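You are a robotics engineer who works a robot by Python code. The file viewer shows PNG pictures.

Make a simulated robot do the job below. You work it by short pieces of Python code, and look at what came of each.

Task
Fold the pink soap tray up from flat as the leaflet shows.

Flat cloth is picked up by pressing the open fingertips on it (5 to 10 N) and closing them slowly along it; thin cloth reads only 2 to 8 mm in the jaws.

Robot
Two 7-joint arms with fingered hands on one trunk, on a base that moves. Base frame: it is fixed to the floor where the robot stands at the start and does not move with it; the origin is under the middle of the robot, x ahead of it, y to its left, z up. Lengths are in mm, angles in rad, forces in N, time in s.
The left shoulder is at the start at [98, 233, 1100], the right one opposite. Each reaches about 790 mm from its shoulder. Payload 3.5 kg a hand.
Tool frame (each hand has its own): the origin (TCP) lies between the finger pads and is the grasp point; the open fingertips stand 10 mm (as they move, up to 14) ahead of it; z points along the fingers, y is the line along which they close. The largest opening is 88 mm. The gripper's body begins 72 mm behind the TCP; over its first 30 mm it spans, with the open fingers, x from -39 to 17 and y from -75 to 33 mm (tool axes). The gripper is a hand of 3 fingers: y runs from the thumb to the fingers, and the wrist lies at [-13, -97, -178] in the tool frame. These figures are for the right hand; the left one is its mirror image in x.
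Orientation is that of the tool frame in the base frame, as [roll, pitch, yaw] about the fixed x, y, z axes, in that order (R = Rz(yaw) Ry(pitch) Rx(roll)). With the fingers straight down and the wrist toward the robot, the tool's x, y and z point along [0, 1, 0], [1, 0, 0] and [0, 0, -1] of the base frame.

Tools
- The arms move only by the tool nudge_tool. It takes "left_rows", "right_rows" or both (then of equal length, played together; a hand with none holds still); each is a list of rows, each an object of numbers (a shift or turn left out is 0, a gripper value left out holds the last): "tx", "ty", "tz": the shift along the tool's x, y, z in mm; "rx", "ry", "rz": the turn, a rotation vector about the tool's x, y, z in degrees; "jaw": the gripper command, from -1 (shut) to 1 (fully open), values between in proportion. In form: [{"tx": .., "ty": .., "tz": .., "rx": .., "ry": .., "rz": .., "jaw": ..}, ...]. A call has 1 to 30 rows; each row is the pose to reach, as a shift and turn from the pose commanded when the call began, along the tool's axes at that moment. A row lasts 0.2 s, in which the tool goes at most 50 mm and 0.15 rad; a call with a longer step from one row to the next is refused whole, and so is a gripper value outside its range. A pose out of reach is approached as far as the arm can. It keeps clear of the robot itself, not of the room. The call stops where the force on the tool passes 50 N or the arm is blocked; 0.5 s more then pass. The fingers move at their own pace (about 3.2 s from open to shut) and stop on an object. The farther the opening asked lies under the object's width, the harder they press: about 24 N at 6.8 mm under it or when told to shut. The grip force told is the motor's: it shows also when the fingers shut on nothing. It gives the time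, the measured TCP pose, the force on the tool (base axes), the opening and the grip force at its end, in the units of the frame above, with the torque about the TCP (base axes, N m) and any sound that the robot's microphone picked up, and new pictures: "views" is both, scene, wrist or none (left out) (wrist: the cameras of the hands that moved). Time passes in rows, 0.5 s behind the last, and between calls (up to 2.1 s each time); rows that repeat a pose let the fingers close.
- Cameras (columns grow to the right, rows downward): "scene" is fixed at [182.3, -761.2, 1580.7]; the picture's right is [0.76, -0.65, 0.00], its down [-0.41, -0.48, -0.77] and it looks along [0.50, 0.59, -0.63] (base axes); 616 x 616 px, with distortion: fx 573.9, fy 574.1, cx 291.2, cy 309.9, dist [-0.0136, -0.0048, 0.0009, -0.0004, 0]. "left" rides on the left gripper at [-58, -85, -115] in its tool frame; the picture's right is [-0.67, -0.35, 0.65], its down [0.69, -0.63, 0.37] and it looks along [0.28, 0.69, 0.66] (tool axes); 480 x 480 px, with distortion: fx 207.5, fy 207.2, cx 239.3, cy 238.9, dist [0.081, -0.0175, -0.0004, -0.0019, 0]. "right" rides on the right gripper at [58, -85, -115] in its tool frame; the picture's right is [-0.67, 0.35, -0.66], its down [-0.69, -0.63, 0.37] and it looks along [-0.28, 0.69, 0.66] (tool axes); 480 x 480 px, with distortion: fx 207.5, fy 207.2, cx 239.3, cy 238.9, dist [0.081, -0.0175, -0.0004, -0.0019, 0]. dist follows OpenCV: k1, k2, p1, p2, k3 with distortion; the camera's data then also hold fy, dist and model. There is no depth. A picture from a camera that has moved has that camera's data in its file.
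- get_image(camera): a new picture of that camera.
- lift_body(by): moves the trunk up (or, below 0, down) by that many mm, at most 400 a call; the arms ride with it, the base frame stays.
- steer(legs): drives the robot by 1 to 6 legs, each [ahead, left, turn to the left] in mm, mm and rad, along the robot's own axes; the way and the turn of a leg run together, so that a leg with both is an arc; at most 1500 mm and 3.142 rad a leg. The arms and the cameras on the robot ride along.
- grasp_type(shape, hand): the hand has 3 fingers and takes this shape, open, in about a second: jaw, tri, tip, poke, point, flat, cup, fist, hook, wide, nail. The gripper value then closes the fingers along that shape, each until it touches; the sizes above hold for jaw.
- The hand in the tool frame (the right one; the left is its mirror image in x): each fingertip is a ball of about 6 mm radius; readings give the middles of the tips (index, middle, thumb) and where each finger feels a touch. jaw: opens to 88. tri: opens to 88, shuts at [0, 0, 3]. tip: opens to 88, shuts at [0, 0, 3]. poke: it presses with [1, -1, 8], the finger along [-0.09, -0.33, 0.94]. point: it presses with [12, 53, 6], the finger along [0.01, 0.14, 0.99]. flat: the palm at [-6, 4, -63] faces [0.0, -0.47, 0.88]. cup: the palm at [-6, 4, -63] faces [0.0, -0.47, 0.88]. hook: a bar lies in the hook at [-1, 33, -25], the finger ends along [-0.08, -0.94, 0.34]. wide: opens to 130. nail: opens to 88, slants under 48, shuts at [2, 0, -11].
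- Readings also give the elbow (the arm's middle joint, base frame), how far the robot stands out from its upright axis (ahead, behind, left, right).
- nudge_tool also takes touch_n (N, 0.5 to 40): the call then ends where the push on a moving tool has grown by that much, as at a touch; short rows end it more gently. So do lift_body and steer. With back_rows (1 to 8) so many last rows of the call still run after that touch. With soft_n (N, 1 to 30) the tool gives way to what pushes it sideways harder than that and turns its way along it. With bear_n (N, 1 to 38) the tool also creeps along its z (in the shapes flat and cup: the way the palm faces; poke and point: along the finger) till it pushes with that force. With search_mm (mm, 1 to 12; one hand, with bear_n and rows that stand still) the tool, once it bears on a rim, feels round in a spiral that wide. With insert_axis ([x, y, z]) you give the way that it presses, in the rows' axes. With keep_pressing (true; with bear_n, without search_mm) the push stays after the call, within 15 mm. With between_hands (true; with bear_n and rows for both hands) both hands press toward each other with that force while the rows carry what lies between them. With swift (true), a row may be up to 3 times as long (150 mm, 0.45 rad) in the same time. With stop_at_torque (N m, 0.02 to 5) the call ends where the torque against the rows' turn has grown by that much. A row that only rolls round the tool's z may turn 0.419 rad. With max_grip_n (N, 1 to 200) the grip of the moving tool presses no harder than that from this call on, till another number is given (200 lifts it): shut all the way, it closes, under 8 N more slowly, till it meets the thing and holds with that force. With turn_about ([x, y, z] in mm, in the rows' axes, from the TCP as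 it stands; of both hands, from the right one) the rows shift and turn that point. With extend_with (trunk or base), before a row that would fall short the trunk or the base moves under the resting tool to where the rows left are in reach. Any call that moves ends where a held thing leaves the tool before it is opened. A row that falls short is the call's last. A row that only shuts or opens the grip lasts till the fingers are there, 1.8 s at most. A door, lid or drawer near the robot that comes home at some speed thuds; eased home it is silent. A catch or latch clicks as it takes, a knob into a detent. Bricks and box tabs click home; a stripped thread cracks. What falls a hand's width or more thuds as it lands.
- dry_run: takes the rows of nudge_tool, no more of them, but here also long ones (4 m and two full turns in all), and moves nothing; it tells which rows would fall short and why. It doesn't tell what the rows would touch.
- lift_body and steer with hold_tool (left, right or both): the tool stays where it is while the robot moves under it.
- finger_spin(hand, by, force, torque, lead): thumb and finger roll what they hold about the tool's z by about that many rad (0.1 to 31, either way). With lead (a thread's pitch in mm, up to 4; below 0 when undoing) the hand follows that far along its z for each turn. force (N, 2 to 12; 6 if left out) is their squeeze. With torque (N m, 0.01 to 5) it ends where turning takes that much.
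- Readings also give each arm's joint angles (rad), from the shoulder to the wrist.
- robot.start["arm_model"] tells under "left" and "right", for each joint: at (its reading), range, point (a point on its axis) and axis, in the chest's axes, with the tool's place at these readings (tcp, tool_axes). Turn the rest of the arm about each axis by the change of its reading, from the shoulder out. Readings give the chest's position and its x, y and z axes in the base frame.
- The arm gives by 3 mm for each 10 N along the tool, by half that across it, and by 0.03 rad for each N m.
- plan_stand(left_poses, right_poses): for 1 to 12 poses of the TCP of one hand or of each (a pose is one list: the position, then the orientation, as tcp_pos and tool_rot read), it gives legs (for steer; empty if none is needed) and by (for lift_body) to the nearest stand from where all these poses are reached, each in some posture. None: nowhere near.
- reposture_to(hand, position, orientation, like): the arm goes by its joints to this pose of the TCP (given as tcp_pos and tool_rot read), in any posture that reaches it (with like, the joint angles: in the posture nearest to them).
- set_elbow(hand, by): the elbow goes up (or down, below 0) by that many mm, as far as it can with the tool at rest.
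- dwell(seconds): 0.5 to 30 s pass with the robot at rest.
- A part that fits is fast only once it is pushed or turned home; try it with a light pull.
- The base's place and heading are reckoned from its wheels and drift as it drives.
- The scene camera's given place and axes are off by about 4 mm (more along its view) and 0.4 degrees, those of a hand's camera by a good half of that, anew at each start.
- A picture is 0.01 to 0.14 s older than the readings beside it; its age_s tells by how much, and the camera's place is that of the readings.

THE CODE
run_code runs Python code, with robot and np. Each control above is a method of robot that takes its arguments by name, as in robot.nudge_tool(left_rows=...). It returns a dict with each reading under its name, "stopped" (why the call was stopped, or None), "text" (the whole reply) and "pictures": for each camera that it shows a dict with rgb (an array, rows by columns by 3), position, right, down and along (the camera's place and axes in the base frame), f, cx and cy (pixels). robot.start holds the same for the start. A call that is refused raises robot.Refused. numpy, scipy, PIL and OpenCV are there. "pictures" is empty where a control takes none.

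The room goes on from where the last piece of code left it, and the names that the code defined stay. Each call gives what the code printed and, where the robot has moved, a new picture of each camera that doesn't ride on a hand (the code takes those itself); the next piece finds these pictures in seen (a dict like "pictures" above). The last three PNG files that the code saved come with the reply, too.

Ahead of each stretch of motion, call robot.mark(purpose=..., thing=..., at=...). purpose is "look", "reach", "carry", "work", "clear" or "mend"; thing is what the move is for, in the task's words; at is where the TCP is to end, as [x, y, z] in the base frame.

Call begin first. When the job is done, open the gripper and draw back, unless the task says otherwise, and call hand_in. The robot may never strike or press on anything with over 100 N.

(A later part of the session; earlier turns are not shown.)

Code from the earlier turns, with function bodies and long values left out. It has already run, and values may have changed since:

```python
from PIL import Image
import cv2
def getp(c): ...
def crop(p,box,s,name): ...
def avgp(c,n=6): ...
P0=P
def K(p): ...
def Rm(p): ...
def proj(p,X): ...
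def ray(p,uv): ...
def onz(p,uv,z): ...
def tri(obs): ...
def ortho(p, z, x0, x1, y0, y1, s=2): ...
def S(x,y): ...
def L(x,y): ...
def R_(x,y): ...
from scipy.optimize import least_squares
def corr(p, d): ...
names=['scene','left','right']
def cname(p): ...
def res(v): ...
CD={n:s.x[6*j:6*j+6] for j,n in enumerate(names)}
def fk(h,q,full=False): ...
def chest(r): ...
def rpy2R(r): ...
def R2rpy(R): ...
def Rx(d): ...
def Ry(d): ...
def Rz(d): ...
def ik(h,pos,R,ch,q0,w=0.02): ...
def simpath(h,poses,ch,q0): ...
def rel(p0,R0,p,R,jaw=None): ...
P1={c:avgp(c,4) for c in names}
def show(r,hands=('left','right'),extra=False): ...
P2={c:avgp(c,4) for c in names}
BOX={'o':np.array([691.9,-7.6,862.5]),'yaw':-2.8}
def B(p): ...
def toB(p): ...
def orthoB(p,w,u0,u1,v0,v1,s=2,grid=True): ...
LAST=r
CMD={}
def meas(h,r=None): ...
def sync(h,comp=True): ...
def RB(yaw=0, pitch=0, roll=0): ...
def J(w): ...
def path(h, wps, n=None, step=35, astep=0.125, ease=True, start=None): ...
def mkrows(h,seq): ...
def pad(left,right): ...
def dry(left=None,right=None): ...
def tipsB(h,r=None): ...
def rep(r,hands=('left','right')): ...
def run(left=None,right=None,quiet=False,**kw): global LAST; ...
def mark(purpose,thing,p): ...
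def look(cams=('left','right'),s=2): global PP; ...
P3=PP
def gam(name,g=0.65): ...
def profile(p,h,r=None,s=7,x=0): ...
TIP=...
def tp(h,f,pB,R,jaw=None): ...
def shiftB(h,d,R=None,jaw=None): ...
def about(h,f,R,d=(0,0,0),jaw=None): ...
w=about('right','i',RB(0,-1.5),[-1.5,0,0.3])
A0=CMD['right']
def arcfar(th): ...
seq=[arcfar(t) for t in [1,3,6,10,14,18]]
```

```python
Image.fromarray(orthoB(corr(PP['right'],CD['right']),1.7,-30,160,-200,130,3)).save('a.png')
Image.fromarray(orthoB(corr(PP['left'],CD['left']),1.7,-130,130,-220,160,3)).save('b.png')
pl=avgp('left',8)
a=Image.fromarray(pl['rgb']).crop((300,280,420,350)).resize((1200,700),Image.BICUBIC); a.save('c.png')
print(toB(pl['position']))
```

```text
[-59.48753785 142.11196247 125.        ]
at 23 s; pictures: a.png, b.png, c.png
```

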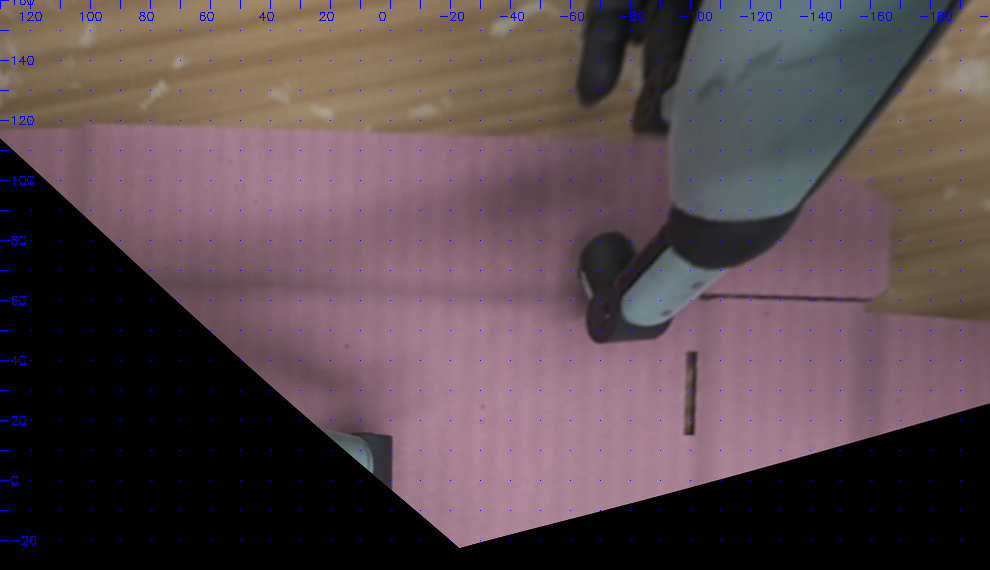

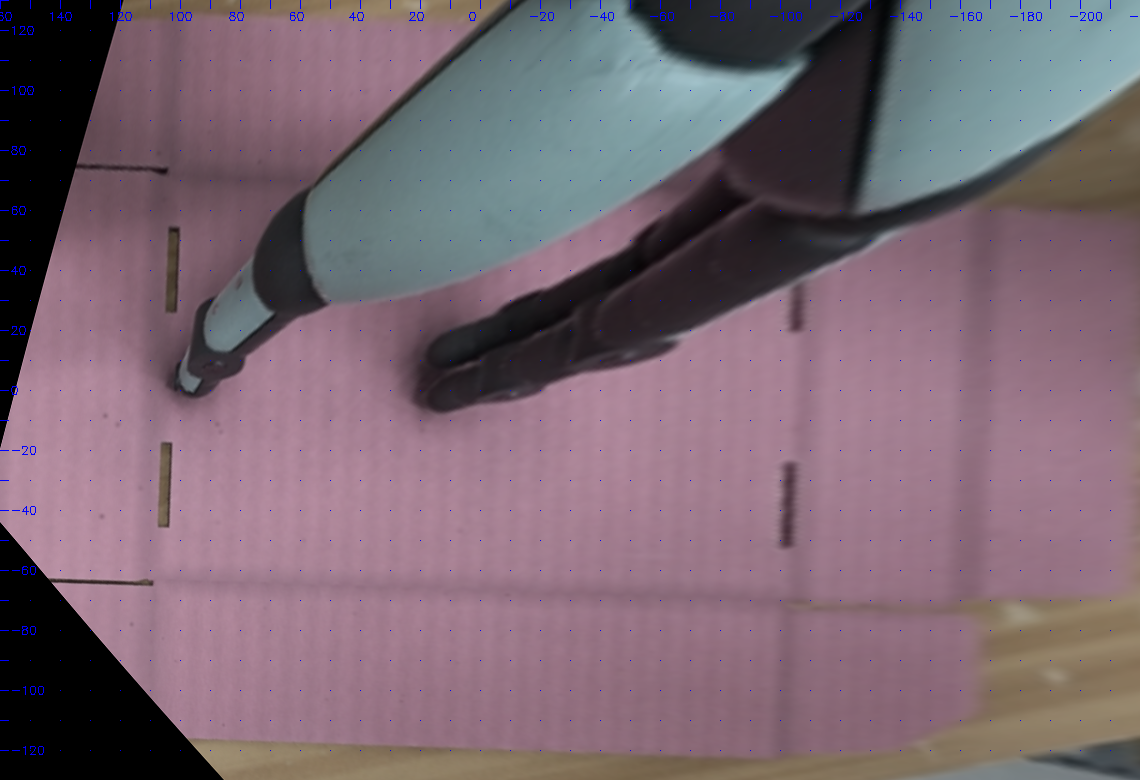

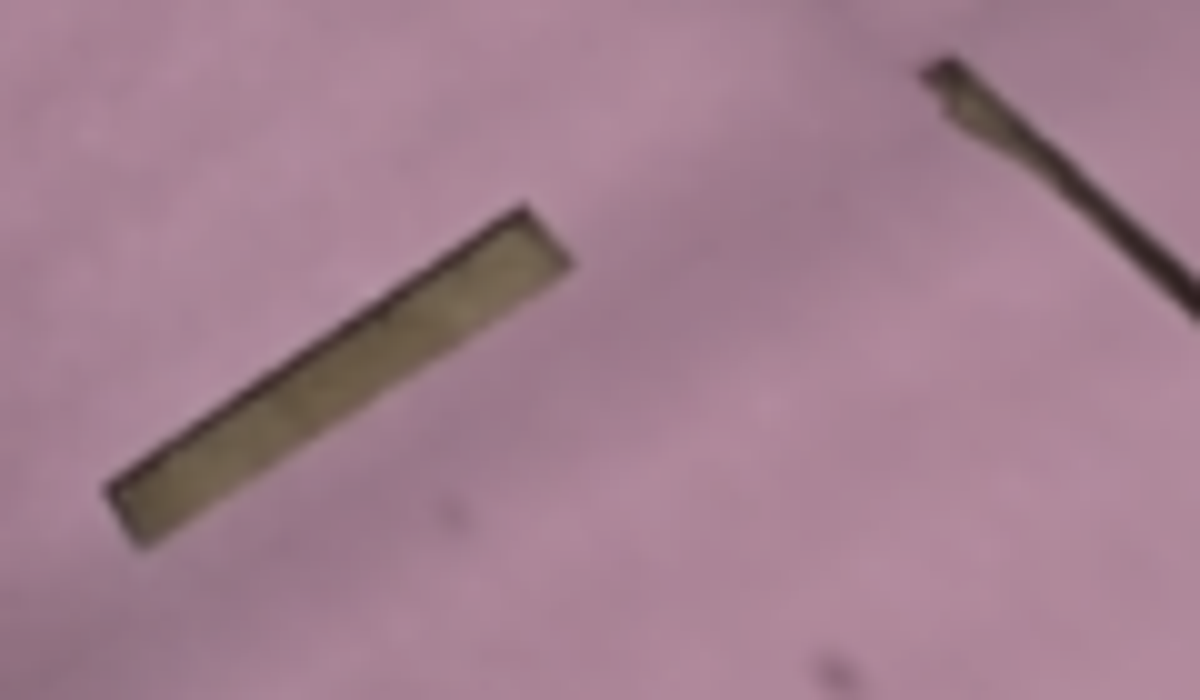

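```python
BOX['o']=B([-2.7,0,0]); BOX['yaw']=-4.5
Rf=RB(35,-3.5)
wps=[tp('right','i',[126,-25,20],RB(22,-3)),tp('right','i',[127,0,12],Rf)]
seq=path('right',wps); print(len(seq),dry(right=seq))
mark('mend','far long wall of the pink soap tray',tp('right','i',[127,0,6.5],Rf)[0])
r=run(left=[CMD['left']]*2,bear_n=22,keep_pressing=True,quiet=True)
r=run(right=seq,quiet=True)
r=run(right=path('right',[tp('right','i',[127,0,4],Rf)],n=6,ease=False),touch_n=1.8)
print(LAST['right_fingertips'],LAST['right_tool_rot'])
look(('left',))
Image.fromarray(orthoB(corr(PP['right'],CD['right']),1.7,-30,160,-150,180,3)).save('a.png')
```

```text
7 every row is in reach
t 27.0 stopped: stopped in row 6 (right hand): the force on the tool changed by as much as was asked; the commanded pose now lies on the row's line, as far along as the tool got
  left B [-0.5 53.6  9.6] cmd [-0.7 53.8  3.2] F [-2.5, 1.9, 20.8] T [-0.16, 0.01, -0.11] w 65.1 g 0.8 
     tipsB [[-5.2, 15.5, 7.6], [8.3, 16.8, 6.2], [-1.4, 93.4, 7.2]] q [ 1.14  0.6  -0.59  1.58  2.   -1.76 -0.14] elb [519. 337. 954.]
  right B [105.7 -15.6  -2.7] cmd [105.7 -15.6  -3.2] F [-0.4, -0.1, 1.8] T [0.04, -0.03, -0.01] w 39.8 g 0.0 
     tipsB [[126.4, 0.0, 6.2], [109.8, -21.8, 36.5], [84.6, -30.0, 10.4]] q [ 1.38  0.6  -0.95  1.43  1.38 -1.42  0.91] elb [ 549. -312. 1009.]
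   left_still pressing with : 22
   left_touch : [[-7.4, 41.9, 9.4], [8.1, 38.2, 8.1], [-3.5, -45.7, 8.9]]
   right_touch : [[3.9, 22.5, -3.4], None, None]
   right joints allow a turn about the tool's z of : [1.571, -1.222]
   stopped in row 6 (right hand) : the force on the tool changed by as much as was asked; the commanded pose now lies on the row's line, as far along as the tool got
[[0.9, 25.4, -10.5], [-7.5, -2.6, -39.1], [0.3, -26.3, -11.5]] [-3.079, 0.003, 2.103]
at 27 s; pictures: scene, left.png, a.png
```

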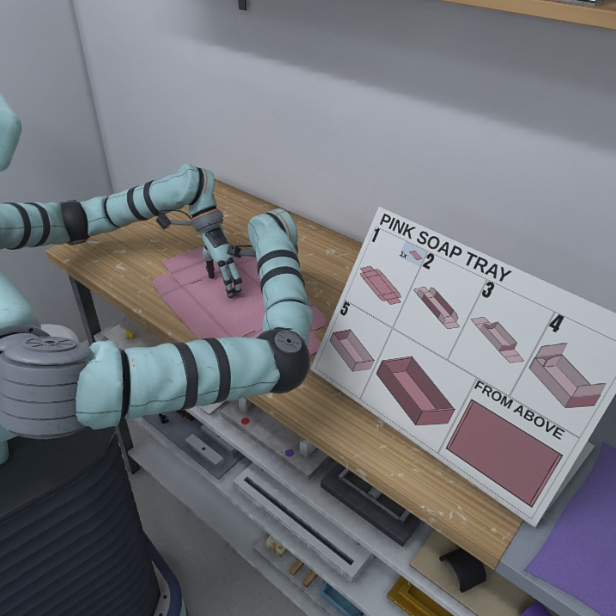

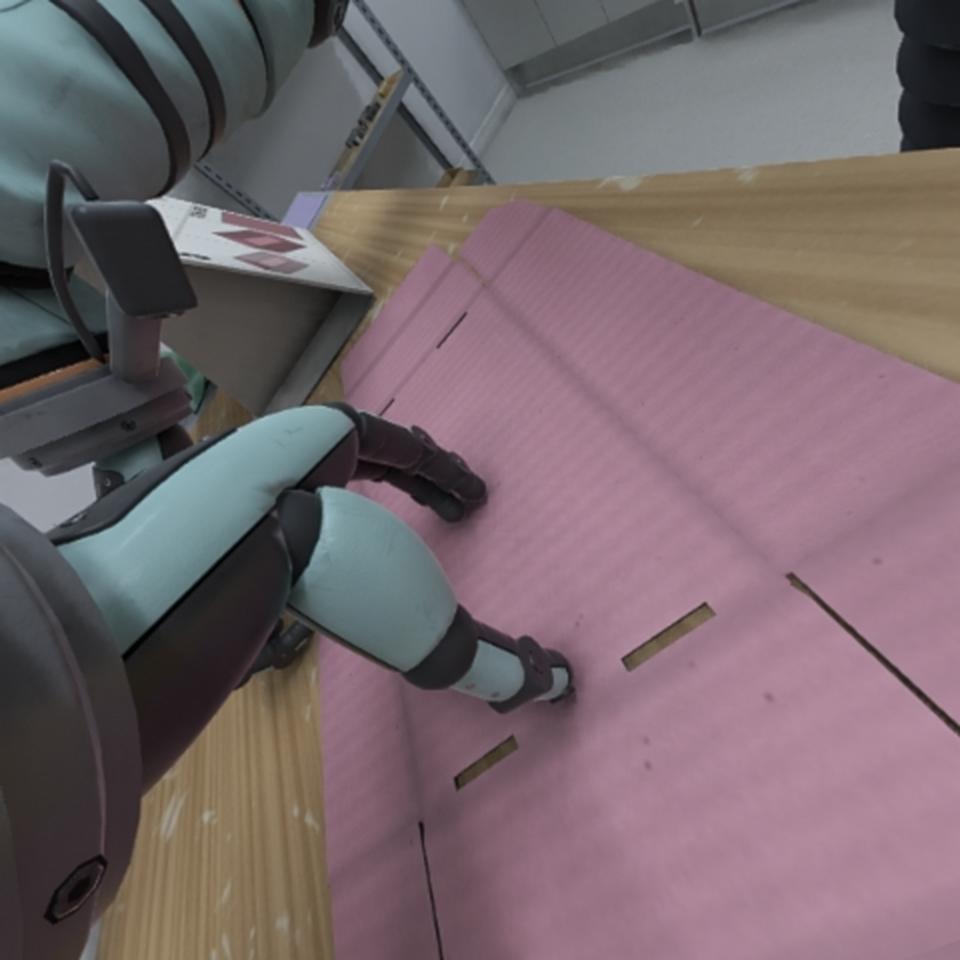

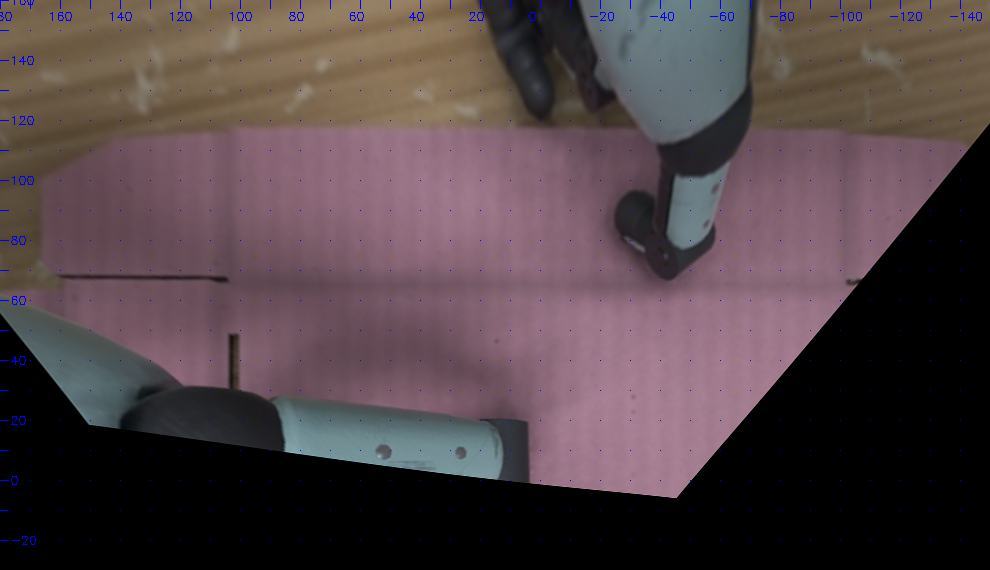

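```python
w=shiftB('right',[-7.5,0,0])
mark('work','far long wall of the pink soap tray',w[0])
r=run(right=path('right',[w],n=4,ease=False))
print(LAST['right_fingertips'],LAST['right_tool_rot'])
look(())
crop(PP['left'],(110,285,190,365),10,'b.png');gam('b.png')
Image.fromarray(orthoB(corr(PP['right'],CD['right']),1.7,-30,160,-150,180,3)).save('a.png')
```

```text
t 28.1 stopped: None
  left B [-0.4 53.7  9.6] cmd [-0.7 53.8  3.2] F [-3.7, 1.4, 20.7] T [-0.13, 0.0, -0.15] w 65.1 g 0.2 
     tipsB [[-5.1, 15.5, 7.6], [8.4, 16.8, 6.2], [-1.3, 93.4, 7.2]] q [ 1.14  0.6  -0.59  1.58  2.   -1.76 -0.14] elb [519. 337. 954.]
  right B [ 97.9 -16.4  -2.1] cmd [ 98.2 -15.6  -3.2] F [3.1, -2.0, 3.2] T [0.0, -0.09, -0.03] w 43.2 g 0.0 
     tipsB [[122.2, -0.2, 5.8], [102.0, -22.6, 37.1], [76.8, -30.7, 10.9]] q [ 1.37  0.62 -0.95  1.47  1.38 -1.44  0.95] elb [ 549. -317. 1005.]
   left_still pressing with : 22
   left_touch : [[-7.6, 42.3, 8.6], [7.6, 37.2, 8.6], [-2.6, -44.9, 8.8]]
   right_touch : [[2.7, 26.2, -3.7], None, None]
   right joints allow a turn about the tool's z of : [1.571, -1.396]
[[-0.7, 28.6, -9.6], [-7.5, -2.6, -39.1], [0.3, -26.3, -11.5]] [-3.082, 0.001, 2.102]
at 28 s; pictures: scene, b.png, a.png
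```

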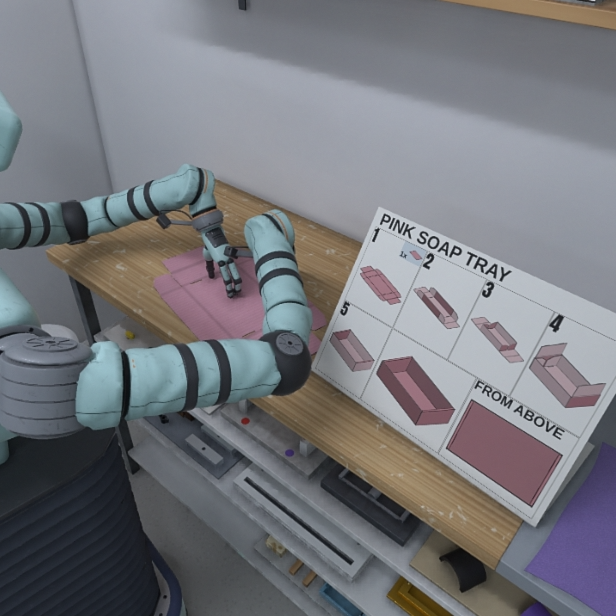

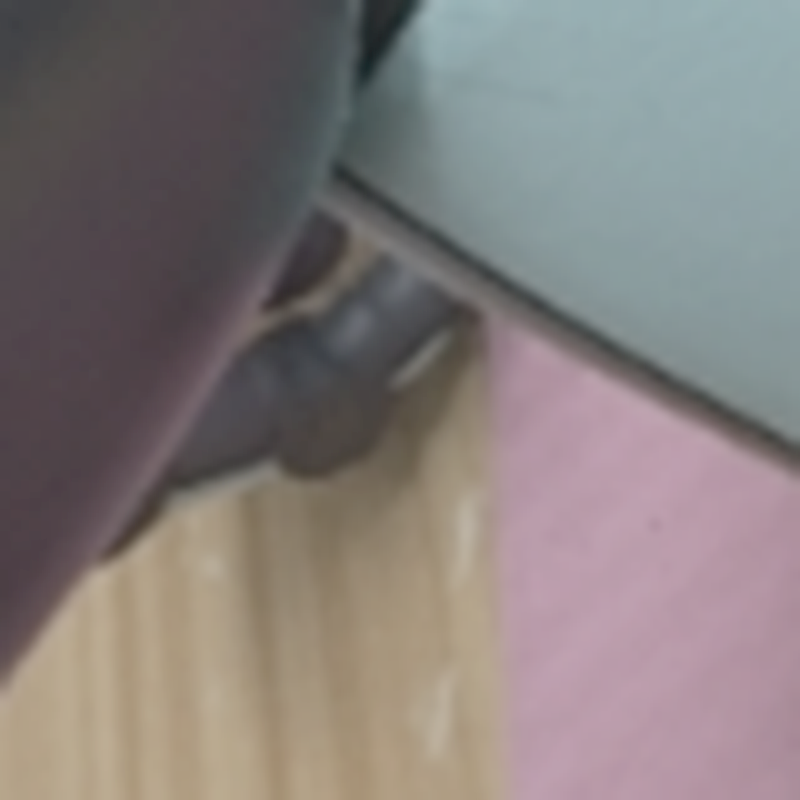

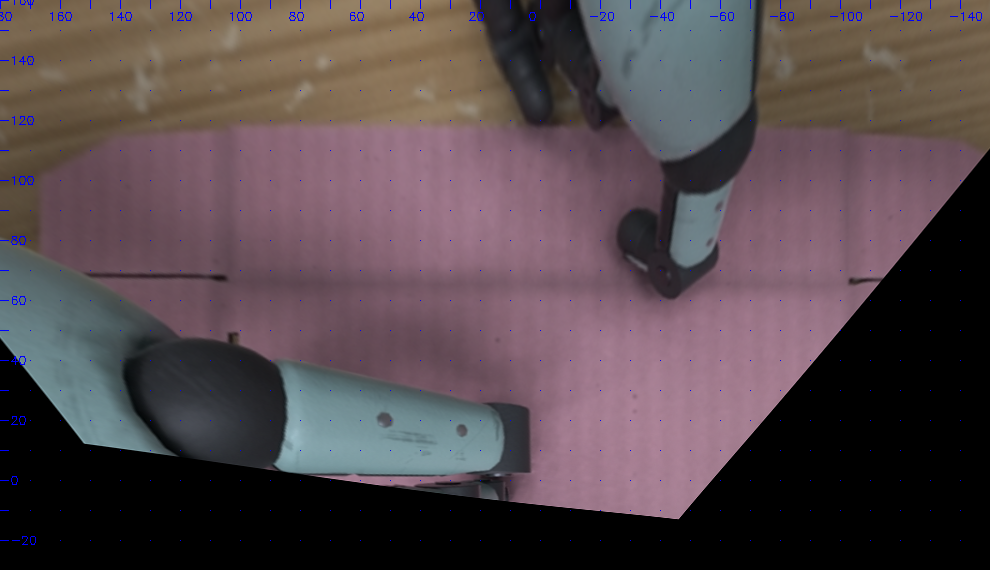

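```python
A0=shiftB('right',[-1.5,0,0])
def arcfar(th,lift=0.6,ex=0): 
    t=np.radians(th); rr=51-ex; return (A0[0]+Rz(BOX['yaw'])@np.array([rr*np.cos(t)-51,0,rr*np.sin(t)+lift]),A0[1],None)
seq=[arcfar(0,0)]+[arcfar(t) for t in [1,4,9,15,20]]
mark('work','far long wall of the pink soap tray',seq[-1][0])
r=run(right=seq)
print(LAST['right_fingertips'],LAST['right_tool_rot'])
look(('right','left'))
Image.fromarray(orthoB(corr(PP['right'],CD['right']),1.7,-30,160,-150,180,3)).save('a.png')
```

```text
t 29.7 stopped: None
  left B [-0.3 53.6  9.6] cmd [-0.7 53.8  3.2] F [-4.9, 1.0, 22.3] T [-0.12, 0.03, -0.07] w 65.0 g 0.7 
     tipsB [[-5.0, 15.4, 7.6], [8.5, 16.7, 6.2], [-1.2, 93.3, 7.2]] q [ 1.14  0.6  -0.59  1.58  2.   -1.76 -0.13] elb [519. 337. 954.]
  right B [ 96.5 -16.3  14.3] cmd [ 93.6 -15.6  14.8] F [10.0, 0.2, 0.2] T [-0.02, 0.01, -0.18] w 42.6 g 0.0 
     tipsB [[119.9, 0.0, 21.6], [100.5, -22.4, 53.5], [75.3, -30.5, 27.4]] q [ 1.4   0.63 -0.94  1.49  1.41 -1.48  0.98] elb [ 550. -313. 1020.]
   left_still pressing with : 22
   left_touch : [[-9.0, 42.5, 8.6], [8.6, 37.2, 8.6], [-3.0, -45.3, 9.0]]
   right_touch : [[3.3, 28.6, -3.3], None, None]
   right joints allow a turn about the tool's z of : [1.571, -1.396]
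[[0.1, 28.0, -9.1], [-7.5, -2.6, -39.1], [0.3, -26.3, -11.5]] [-3.079, 0.004, 2.096]
at 30 s; pictures: scene, right.png, left.png, a.png
```

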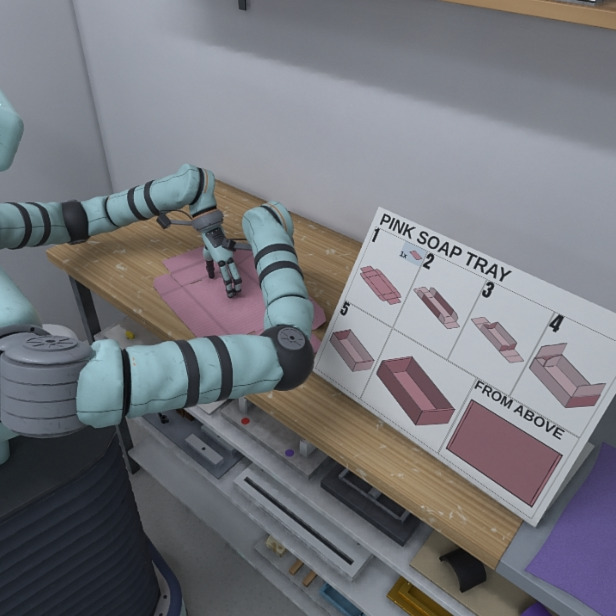

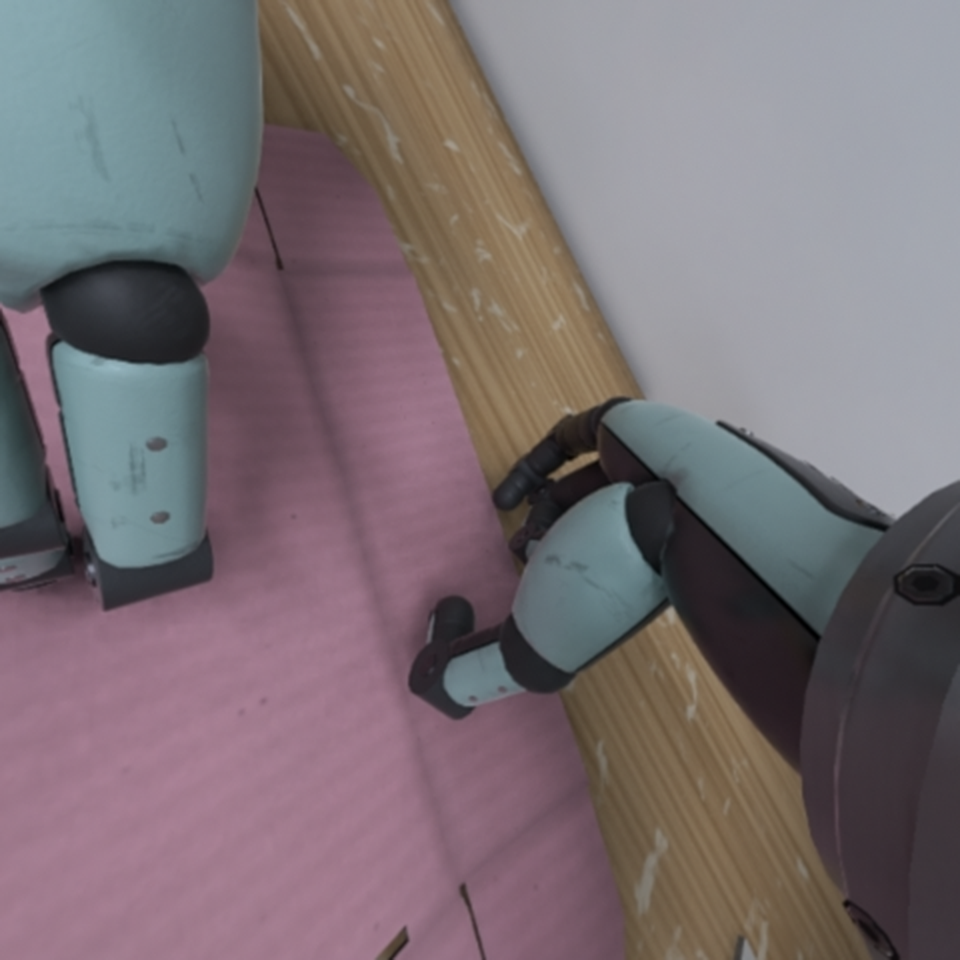

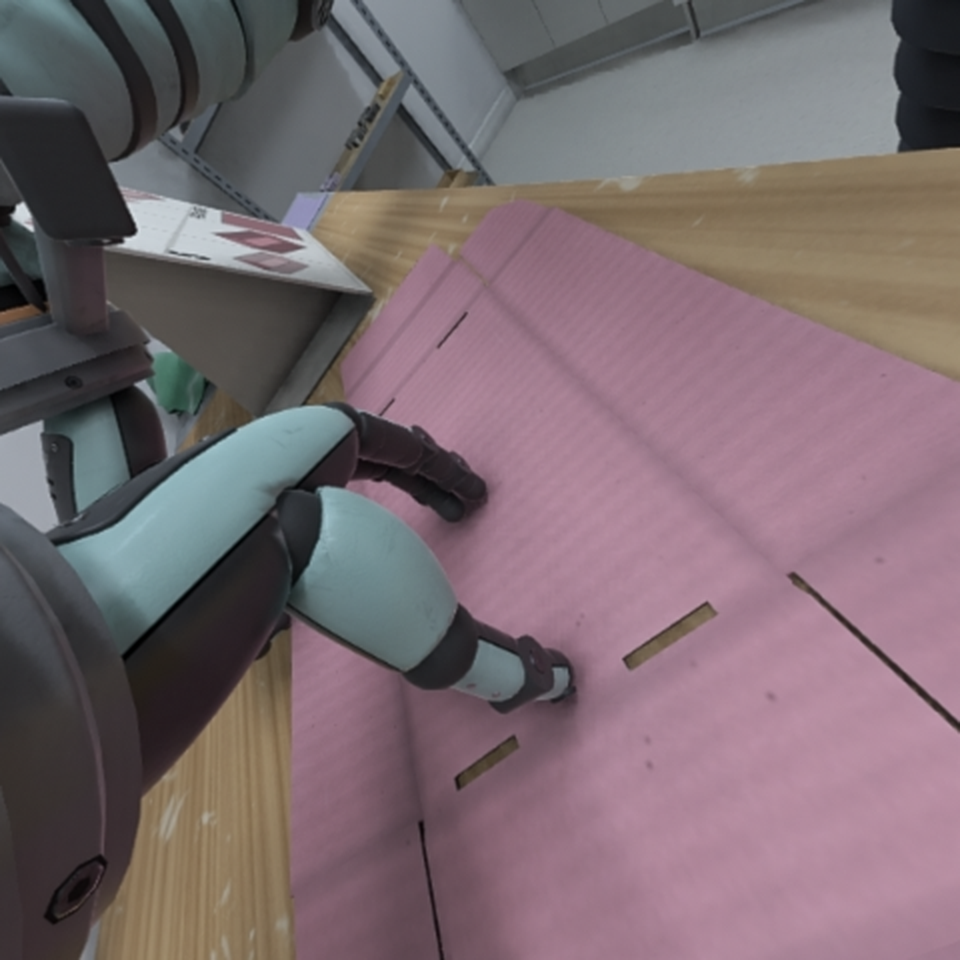

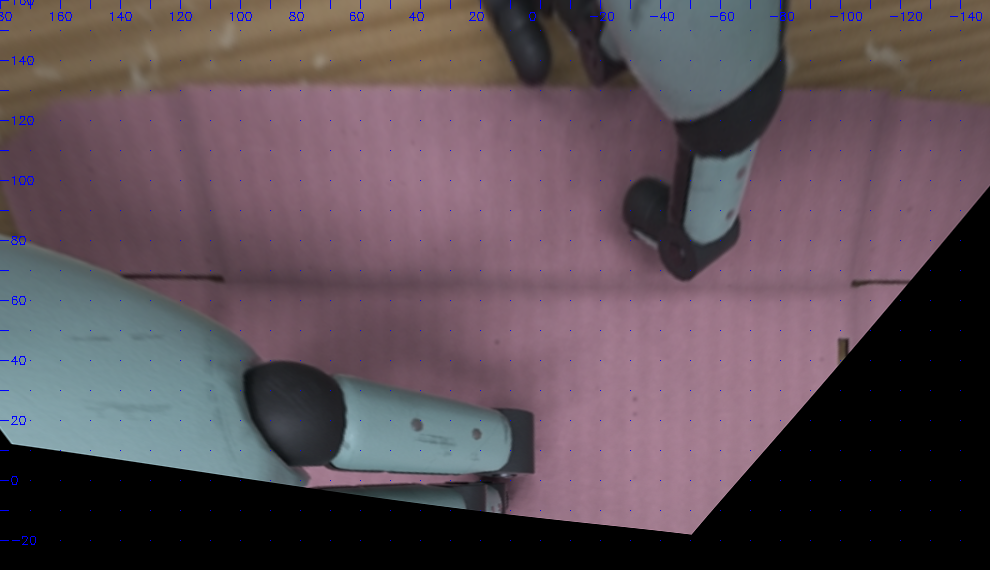

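```python
NC={'i':np.array([3.0,-3.2,6.6])}
ci=TIP['right']['i']+NC['i']
print(toB(CMD['right'][0]+CMD['right'][1]@ci))
def pol(th,rr,v=0,side=1,hu=67,hw=1): t=np.radians(th); return [side*(hu+rr*np.cos(t)),v,hw+rr*np.sin(t)]
v0=toB(CMD['right'][0]+CMD['right'][1]@ci)[1]
ths=[25,32,40,49,58,67,76,85,94,102,109,113]
seq=[tp('right',ci,pol(t,np.interp(t,[20,90],[46.8,45.5]),v0),Rf) for t in ths]
mark('work','far long wall of the pink soap tray',seq[-1][0])
r=run(right=seq)
print(LAST['right_fingertips'],LAST['right_tool_rot'])
look(('right','left'))
```

```text
[110.31383349   1.04555084  17.69559988]
t 32.4 stopped: None
  left B [-0.7 53.5  9.6] cmd [-0.7 53.8  3.2] F [-4.5, 1.3, 20.2] T [-0.18, -0.01, -0.14] w 65.1 g 0.9 
     tipsB [[-5.3, 15.4, 7.5], [8.2, 16.7, 6.2], [-1.7, 93.3, 7.2]] q [ 1.14  0.6  -0.59  1.58  2.   -1.76 -0.14] elb [519. 337. 954.]
  right B [ 33.  -15.7  39.5] cmd [ 32.6 -15.6  40. ] F [-0.3, -0.4, 0.4] T [0.0, 0.04, -0.02] w 39.1 g 0.1 
     tipsB [[53.7, -0.8, 47.5], [37.3, -21.9, 78.7], [12.0, -30.2, 52.7]] q [ 1.4   0.72 -0.96  1.78  1.48 -1.61  1.23] elb [ 544. -340. 1031.]
   left_still pressing with : 22
   left_touch : [[-9.2, 42.1, 8.3], [8.6, 38.1, 8.8], [-3.3, -45.3, 8.5]]
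   right joints allow a turn about the tool's z of : [1.047, -2.094]
[[0.2, 25.0, -9.7], [-7.5, -2.6, -39.1], [0.3, -26.3, -11.5]] [-3.076, 0.0, 2.107]
at 32 s; pictures: scene, right.png, left.png
```

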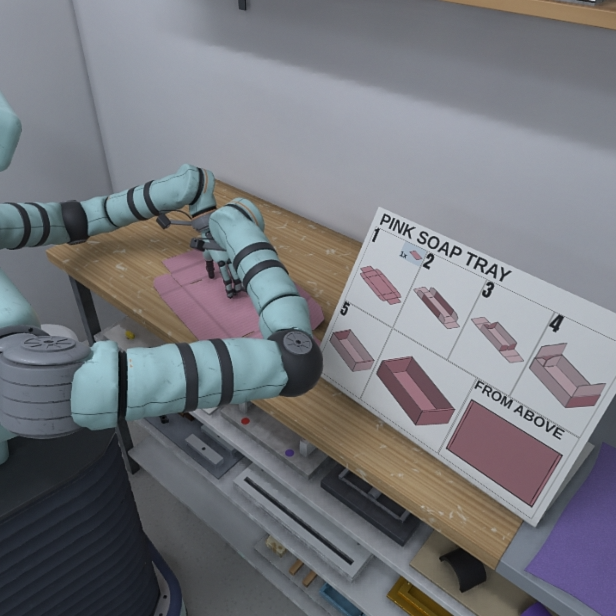

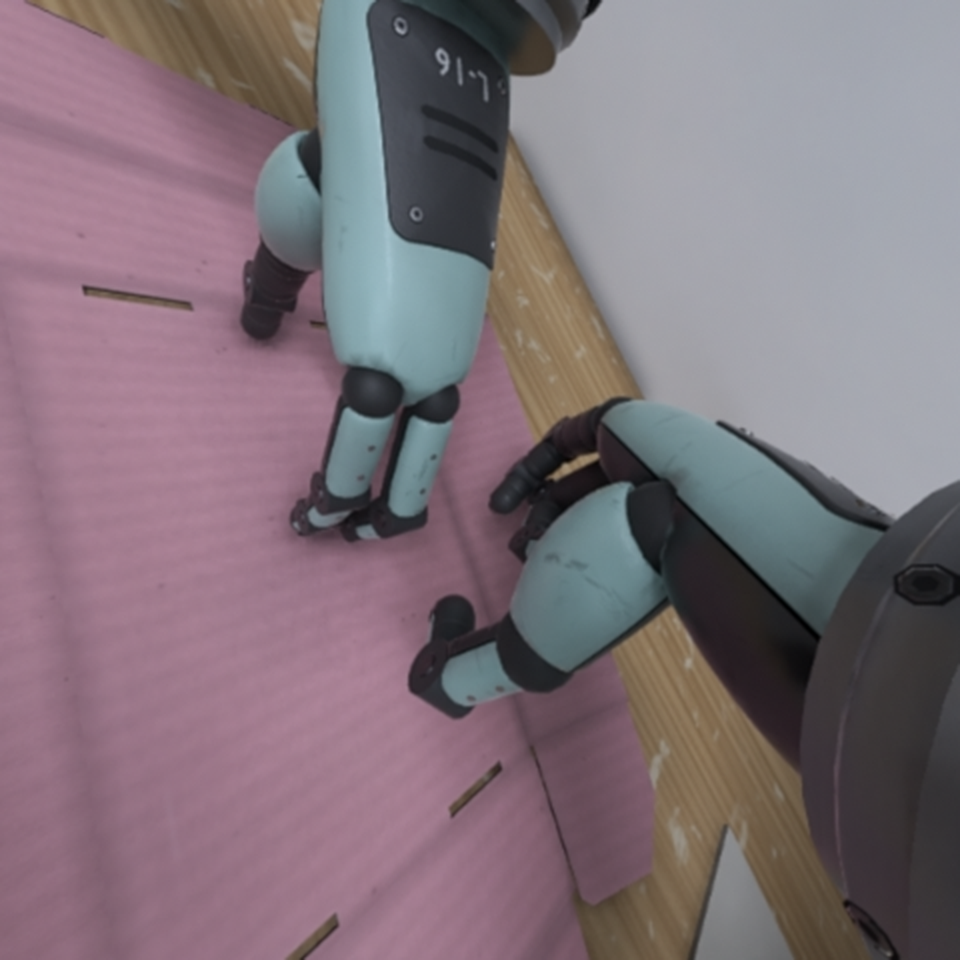

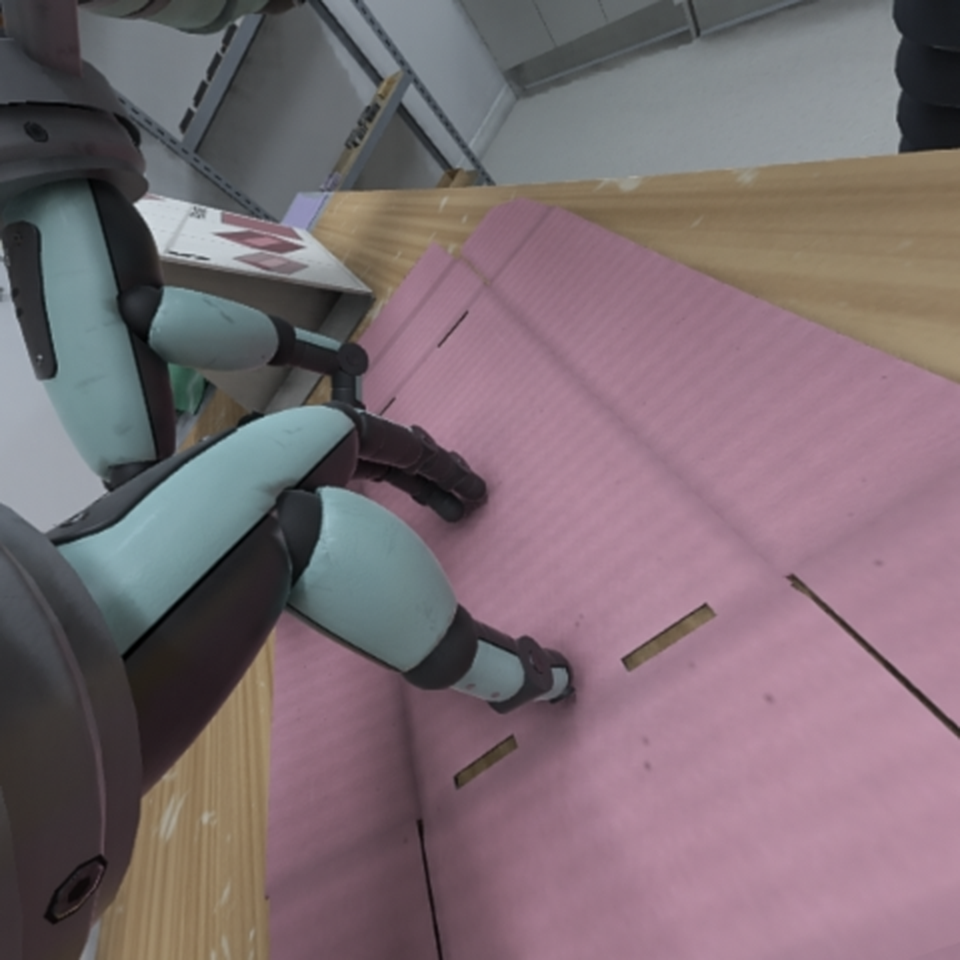

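```python
A_,H_,EC,EL,BC,HO,HI=66.5,50.7,102.3,61.3,105.0,53.5,53.5
ANG=dict(F=0,N=0,FL=0,FR=0,NL=0,NR=0,OL=0,OR=0,IL=0,IR=0)
def wallpt(side,th,r_,v,off=0):
    t=np.radians(th); e=np.array([side*np.cos(t),0,np.sin(t)]); n=np.array([-side*np.sin(t),0,np.cos(t)])
    return np.array([side*A_,v,1.2])+r_*e-off*n
def earpt(side,end,th,ph,r_,l,off=0):
    t=np.radians(th); f=np.radians(ph); n=np.array([-side*np.sin(t),0,np.cos(t)]); a=np.array([0,end,0.])
    d=np.cos(f)*a+np.sin(f)*n; m=-np.sin(f)*a+np.cos(f)*n
    return wallpt(side,th,r_,end*EC)+l*d-off*m
def endpt(end,th,r_,u,off=0):
    t=np.radians(th); e=np.array([0,end*np.cos(t),np.sin(t)]); n=np.array([0,-end*np.sin(t),np.cos(t)])
    return np.array([u,end*BC,1.2])+r_*e-off*n
def innpt(end,th,ph,r_,u,off=0):
    t=np.radians(th+ph); e=np.array([0,end*np.cos(t),np.sin(t)]); n=np.array([0,-end*np.sin(t),np.cos(t)])
    t2=np.radians(th+ph/2); e2=np.array([0,end*np.cos(t2),np.sin(t2)])
    return endpt(end,th,HO-2.2,u)+4.4*e2+r_*e-off*n
def model(A):
    M={'floor':[[A_,BC,1.7],[A_,-BC,1.7],[-A_,-BC,1.7],[-A_,BC,1.7]]}
    for sn,s_ in [('F',1),('N',-1)]:
        M[sn]=[wallpt(s_,A[sn],r_,v) for r_,v in [(0,EC),(H_,EC),(H_,-EC),(0,-EC)]]
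        for en,e in [('L',1),('R',-1)]:
            M[sn+en]=[earpt(s_,e,A[sn],A[sn+en],r_,l) for r_,l in [(1.5,0),(49.5,0),(46.5,38),(33,EL),(5,EL),(1.5,EL-4)]]
            M['s'+sn+en]=[[s_*u,e*v,1.7] for u,v in [(21,98.5),(48,98.5),(48,102.2),(21,102.2)]]
    for en,e in [('L',1),('R',-1)]:
        M['O'+en]=[endpt(e,A['O'+en],r_,u) for r_,u in [(0,66.5),(HO-2.2,66.5),(HO-2.2,-66.5),(0,-66.5)]]
        M['I'+en]=[innpt(e,A['O'+en],A['I'+en],r_,u) for r_,u in [(0,63.5),(HI-2.2,60.5),(HI-2.2,-60.5),(0,-63.5)]]
    return {k:np.array(v,float) for k,v in M.items()}
def cam(c): return corr(PP[c],CD[c])
def overlay(c,A=None,s=2,box=None,name=None):
    p=cam(c); im=cv2.resize(p['rgb'],None,fx=s,fy=s,interpolation=cv2.INTER_CUBIC)
    for k,poly in model(A or ANG).items():
        for a,b in zip(poly,np.roll(poly,-1,0)):
            n=max(int(np.linalg.norm(b-a)/2.5),2)
            for u,v in (proj(p,B(np.linspace(a,b,n)))+.5)*s-.5:
                if 0<=u<im.shape[1]-1 and 0<=v<im.shape[0]-1: im[int(round(v)),int(round(u))]=(255,255,0); im[int(round(v))-1,int(round(u))]=(255,255,0)
    im=Image.fromarray(im)
    if box: im=im.crop([b*s for b in box])
    im.save(name or c+'.png')
def edgeang(c,uv,side):
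    # angle of a long wall whose free edge passes through pixel uv (2x picture)
    p=cam(c); o=toB(p['position']); d=ray(p,np.array(uv)/2-.25)@Rz(BOX['yaw'])
    q=np.array([side*o[0]-A_,o[2]-1.2]); e=np.array([side*d[0],d[2]])
    ts=np.roots([e@e,2*q@e,q@q-H_**2]); return [round(float(np.degrees(np.arctan2(*(q+t.real*e)[::-1]))),1) for t in ts]
print(edgeang('right',(515,390),1),edgeang('right',(625,700),1),edgeang('left',(270,750),1))
ANG['F']=27
overlay('right');overlay('left')
```

```text
[35.5, 71.4] [27.3, 78.2] [44.8, 78.7]
at 32 s; pictures: right.png, left.png
```

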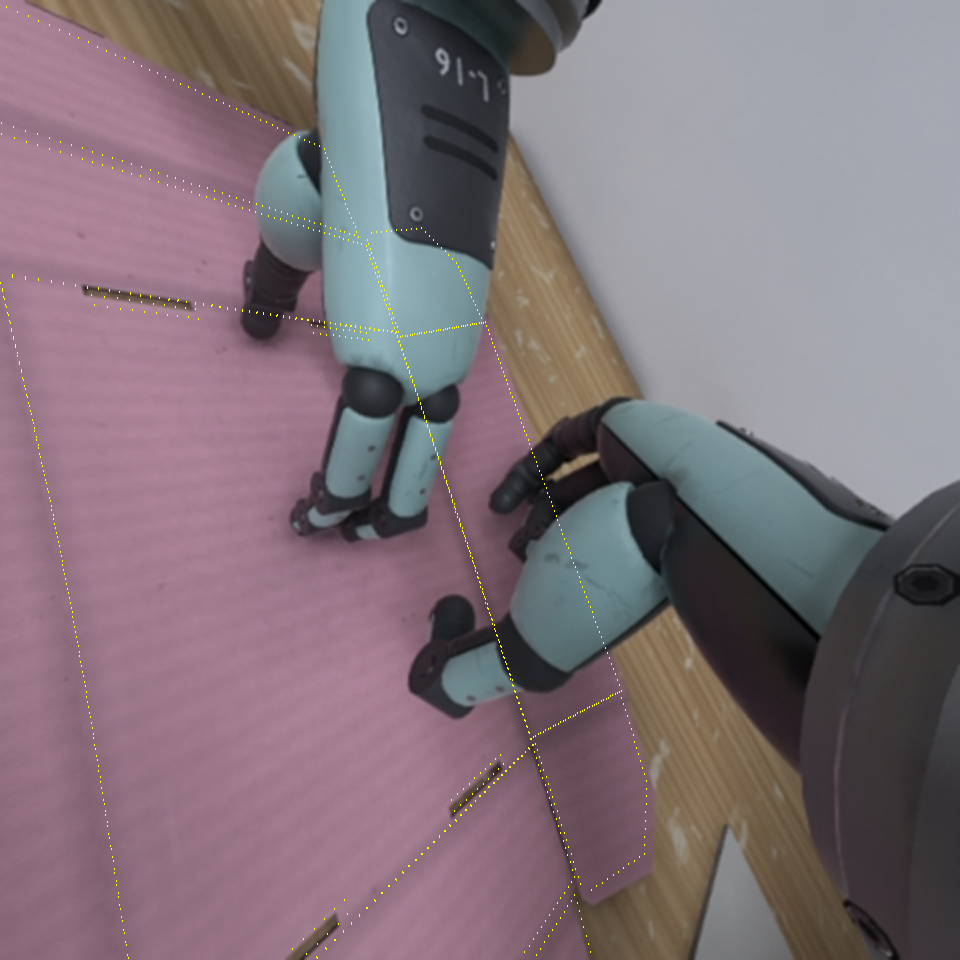

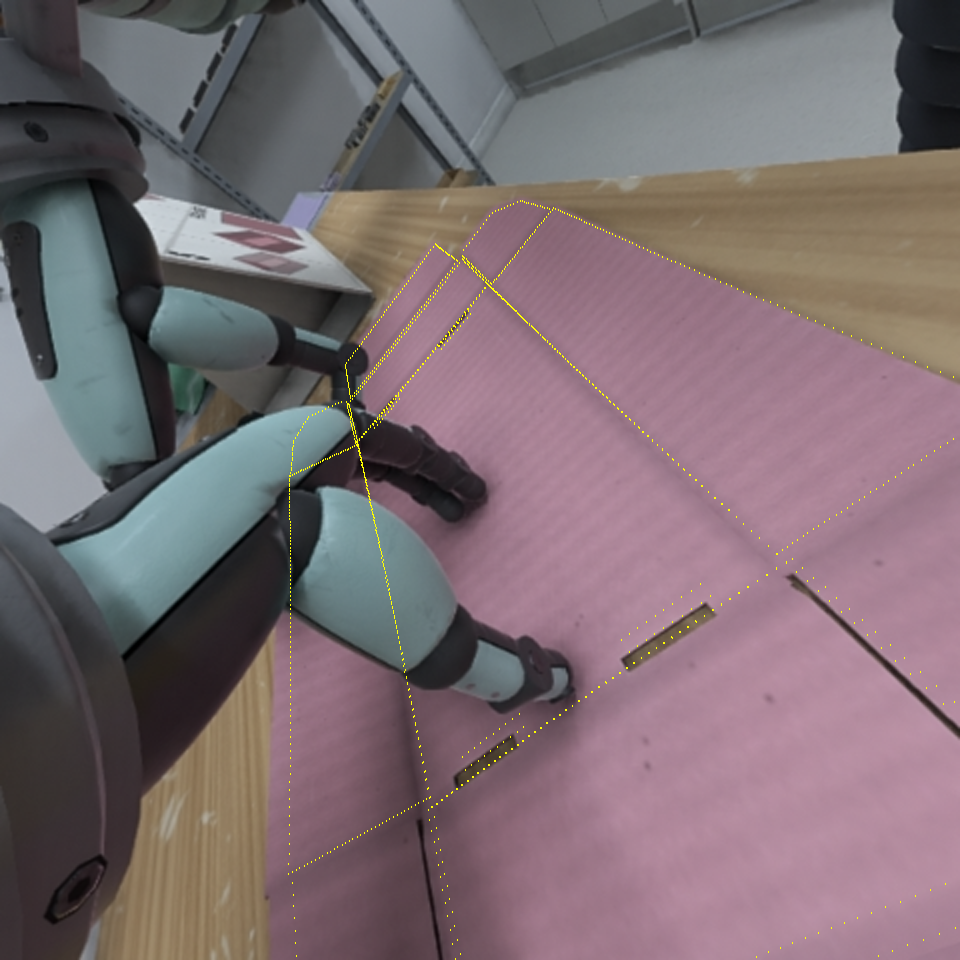

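```python
P4=PP
def slotpix(p,su,sv,win=(22,9)):
    s=4;u0,u1,v0,v1=su-win[0],su+win[0],sv-win[1],sv+win[1]
    im=orthoB(p,1.7,u0,u1,v0,v1,s,False).astype(float)
    if (im.sum(2)==0).mean()>0.02: return None
    b=im[...,2]; bg=np.median(b)
    if np.median(im[...,2]-im[...,1])<5: return None
    m=b<(bg+b.min())/2
    n,lab,stats,cen=cv2.connectedComponentsWithStats(m.astype(np.uint8))
    if n<2: return None
    k=1+np.argmax(stats[1:,4]); w_,h_=stats[k,2]/s,stats[k,3]/s
    if not(23<h_<32 and w_<8): return None
    u=u1-(stats[k,1]+stats[k,3]/2-.5)/s; v=v1-cen[k,0]/s
    return proj(p,B([u,v,1.7]))[0],(round(u,1),round(v,1),h_)
OBS=[]
cur=dict(BOX); boxA={'o':np.array([692.9,-8.1,860.]),'yaw':-2.8}
for g,(nm,PS) in zip([0,0,1,1,2],[('P0',P0),('P1',P1),('P2',P2),('P3',P3),('P4',P4)]):
    BOX.update(cur if g==2 else boxA)
    for c in names:
        for su in (1,-1):
            for sv in (1,-1):
                o=slotpix(corr(PS[c],CD[c]),su*35,sv*102,(24,11))
                if o: OBS.append((g,nm,c,PS[c],su,sv,o[0])); print(nm,c,o[1])
BOX.update(cur)
keys=sorted({(o[1],o[2]) for o in OBS if o[2]!='scene'})
def res(v):
    cd={n:v[6*j:6*j+6] for j,n in enumerate(names)}
    pa,dr,pb=v[18:21],v[21:24],v[24:27]; U,V,Z=v[27:30]; nz=v[30:].reshape(-1,6); r=[]
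    for g,nm,c,p,su,sv,uv in OBS:
        po=(pb if g==2 else pa)+(dr if (g==0 or c=='scene') else 0)
        X=np.array([po[0],po[1],Z])+Rz(po[2])@np.array([su*U,sv*V,0])
        d=cd[c]+(nz[keys.index((nm,c))] if c!='scene' else 0)
        r+=list((proj(corr(p,d),X)[0]-uv)/0.35)
    r+=list(v[:6]/np.array([3,3,5,.3,.3,.3]))+list(v[6:12]/np.array([2,2,2,.25,.25,.25]))+list(v[12:18]/np.array([2,2,2,.25,.25,.25]))
    r+=list(dr/np.array([3,3,.3]))+[(Z-861.7)/.7]+list((nz/np.array([.5,.5,.5,.08,.08,.08])).ravel())
    return np.array(r)
s=least_squares(res,np.r_[np.zeros(18),692.9,-8.1,-2.8,0,0,0,690,-8,-4.5,35,101,861.7,np.zeros(6*len(keys))])
np.set_printoptions(suppress=True)
print(s.cost,s.x[:18].reshape(3,6).round(2),s.x[18:30].round(2))
```

```text
P0 scene (np.float64(35.8), np.float64(105.0), np.float64(27.75))
P0 scene (np.float64(-35.1), np.float64(105.0), np.float64(27.0))
P0 scene (np.float64(-34.9), np.float64(-98.4), np.float64(25.0))
P0 left (np.float64(38.2), np.float64(102.8), np.float64(25.75))
P0 left (np.float64(35.8), np.float64(-102.9), np.float64(26.75))
P0 left (np.float64(-32.8), np.float64(102.2), np.float64(26.25))
P0 right (np.float64(36.8), np.float64(104.6), np.float64(27.75))
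P0 right (np.float64(37.4), np.float64(-101.8), np.float64(25.0))
P0 right (np.float64(-33.9), np.float64(104.1), np.float64(27.5))
P1 scene (np.float64(35.8), np.float64(105.0), np.float64(27.75))
P1 scene (np.float64(-35.5), np.float64(-98.6), np.float64(24.75))
P1 left (np.float64(38.9), np.float64(102.5), np.float64(26.0))
P1 left (np.float64(37.8), np.float64(-103.5), np.float64(27.75))
P1 left (np.float64(-32.0), np.float64(101.8), np.float64(27.75))
P1 right (np.float64(33.2), np.float64(103.5), np.float64(26.25))
P1 right (np.float64(32.9), np.float64(-101.6), np.float64(27.0))
P1 right (np.float64(-37.2), np.float64(103.1), np.float64(27.25))
P1 right (np.float64(-37.5), np.float64(-101.5), np.float64(28.25))
P2 scene (np.float64(35.6), np.float64(105.0), np.float64(28.0))
P2 scene (np.float64(-35.2), np.float64(104.9), np.float64(26.75))
P2 left (np.float64(38.4), np.float64(102.9), np.float64(25.5))
P2 right (np.float64(34.6), np.float64(-102.2), np.float64(27.0))
P3 scene (np.float64(-35.1), np.float64(104.9), np.float64(27.0))
P3 left (np.float64(41.4), np.float64(100.7), np.float64(28.0))
P3 left (np.float64(-30.5), np.float64(100.7), np.float64(28.25))
P3 left (np.float64(-30.1), np.float64(-107.5), np.float64(27.5))
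P3 right (np.float64(36.5), np.float64(-99.6), np.float64(27.75))
P4 scene (np.float64(-35.0), np.float64(106.5), np.float64(26.25))
P4 scene (np.float64(-37.6), np.float64(-96.6), np.float64(25.0))
P4 left (np.float64(39.8), np.float64(103.4), np.float64(28.25))
P4 left (np.float64(-32.0), np.float64(104.3), np.float64(28.25))
P4 left (np.float64(-34.1), np.float64(-103.6), np.float64(27.5))
P4 right (np.float64(33.1), np.float64(-101.8), np.float64(27.5))
P4 right (np.float64(-35.8), np.float64(103.8), np.float64(27.75))
17.19588932586625 [[ 3.51  2.64 -5.3   0.18 -0.2   0.02]
 [ 0.92 -0.96  1.08 -0.01  0.05  0.21]
 [ 1.55 -1.07  1.29  0.05  0.15  0.14]] [696.3   -9.04  -2.62  -1.61   0.24  -0.21 692.31  -6.93  -4.94  35.32
 102.42 861.78]
at 32 s; pictures: none, as the robot has not moved
```

```python
CDold=dict(CD); CDnew={n:s.x[6*j:6*j+6] for j,n in enumerate(names)}
def tipcrop(c,h,k,cds,sz=16,sc=12):
    pos,R=meas(h); X=pos+R@np.array(LAST[h+'_fingertips'][k])
    uv=proj(PP[c],X)[0]; x0,y0=int(uv[0])-sz,int(uv[1])-sz
    im=cv2.resize(PP[c]['rgb'][y0:y0+2*sz,x0:x0+2*sz],None,fx=sc,fy=sc,interpolation=cv2.INTER_CUBIC); im=(255*(im/255.)**.6).astype(np.uint8)
    for cd,col in zip(cds,[(255,255,0),(0,255,0)]):
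        p=corr(PP[c],cd[c]); d=X-p['position']; d/=np.linalg.norm(d); a=np.cross(d,[0,0,1]);a/=np.linalg.norm(a);b=np.cross(d,a)
        for t in np.linspace(0,6.28,40):
            u,v=(proj(p,X+6*(a*np.cos(t)+b*np.sin(t)))[0]-[x0,y0]+.5)*sc
            cv2.circle(im,(int(u),int(v)),1,col,-1)
    return im
cds=[CDold,CDnew]
row1=np.hstack([tipcrop('right','right',0,cds),tipcrop('right','right',2,cds),tipcrop('right','left',2,cds)])
row2=np.hstack([tipcrop('left','left',0,cds),tipcrop('left','left',2,cds),tipcrop('right','left',0,cds)])
Image.fromarray(np.vstack([row1,row2])).save('a.png')
```

```text
at 32 s; pictures: a.png
```

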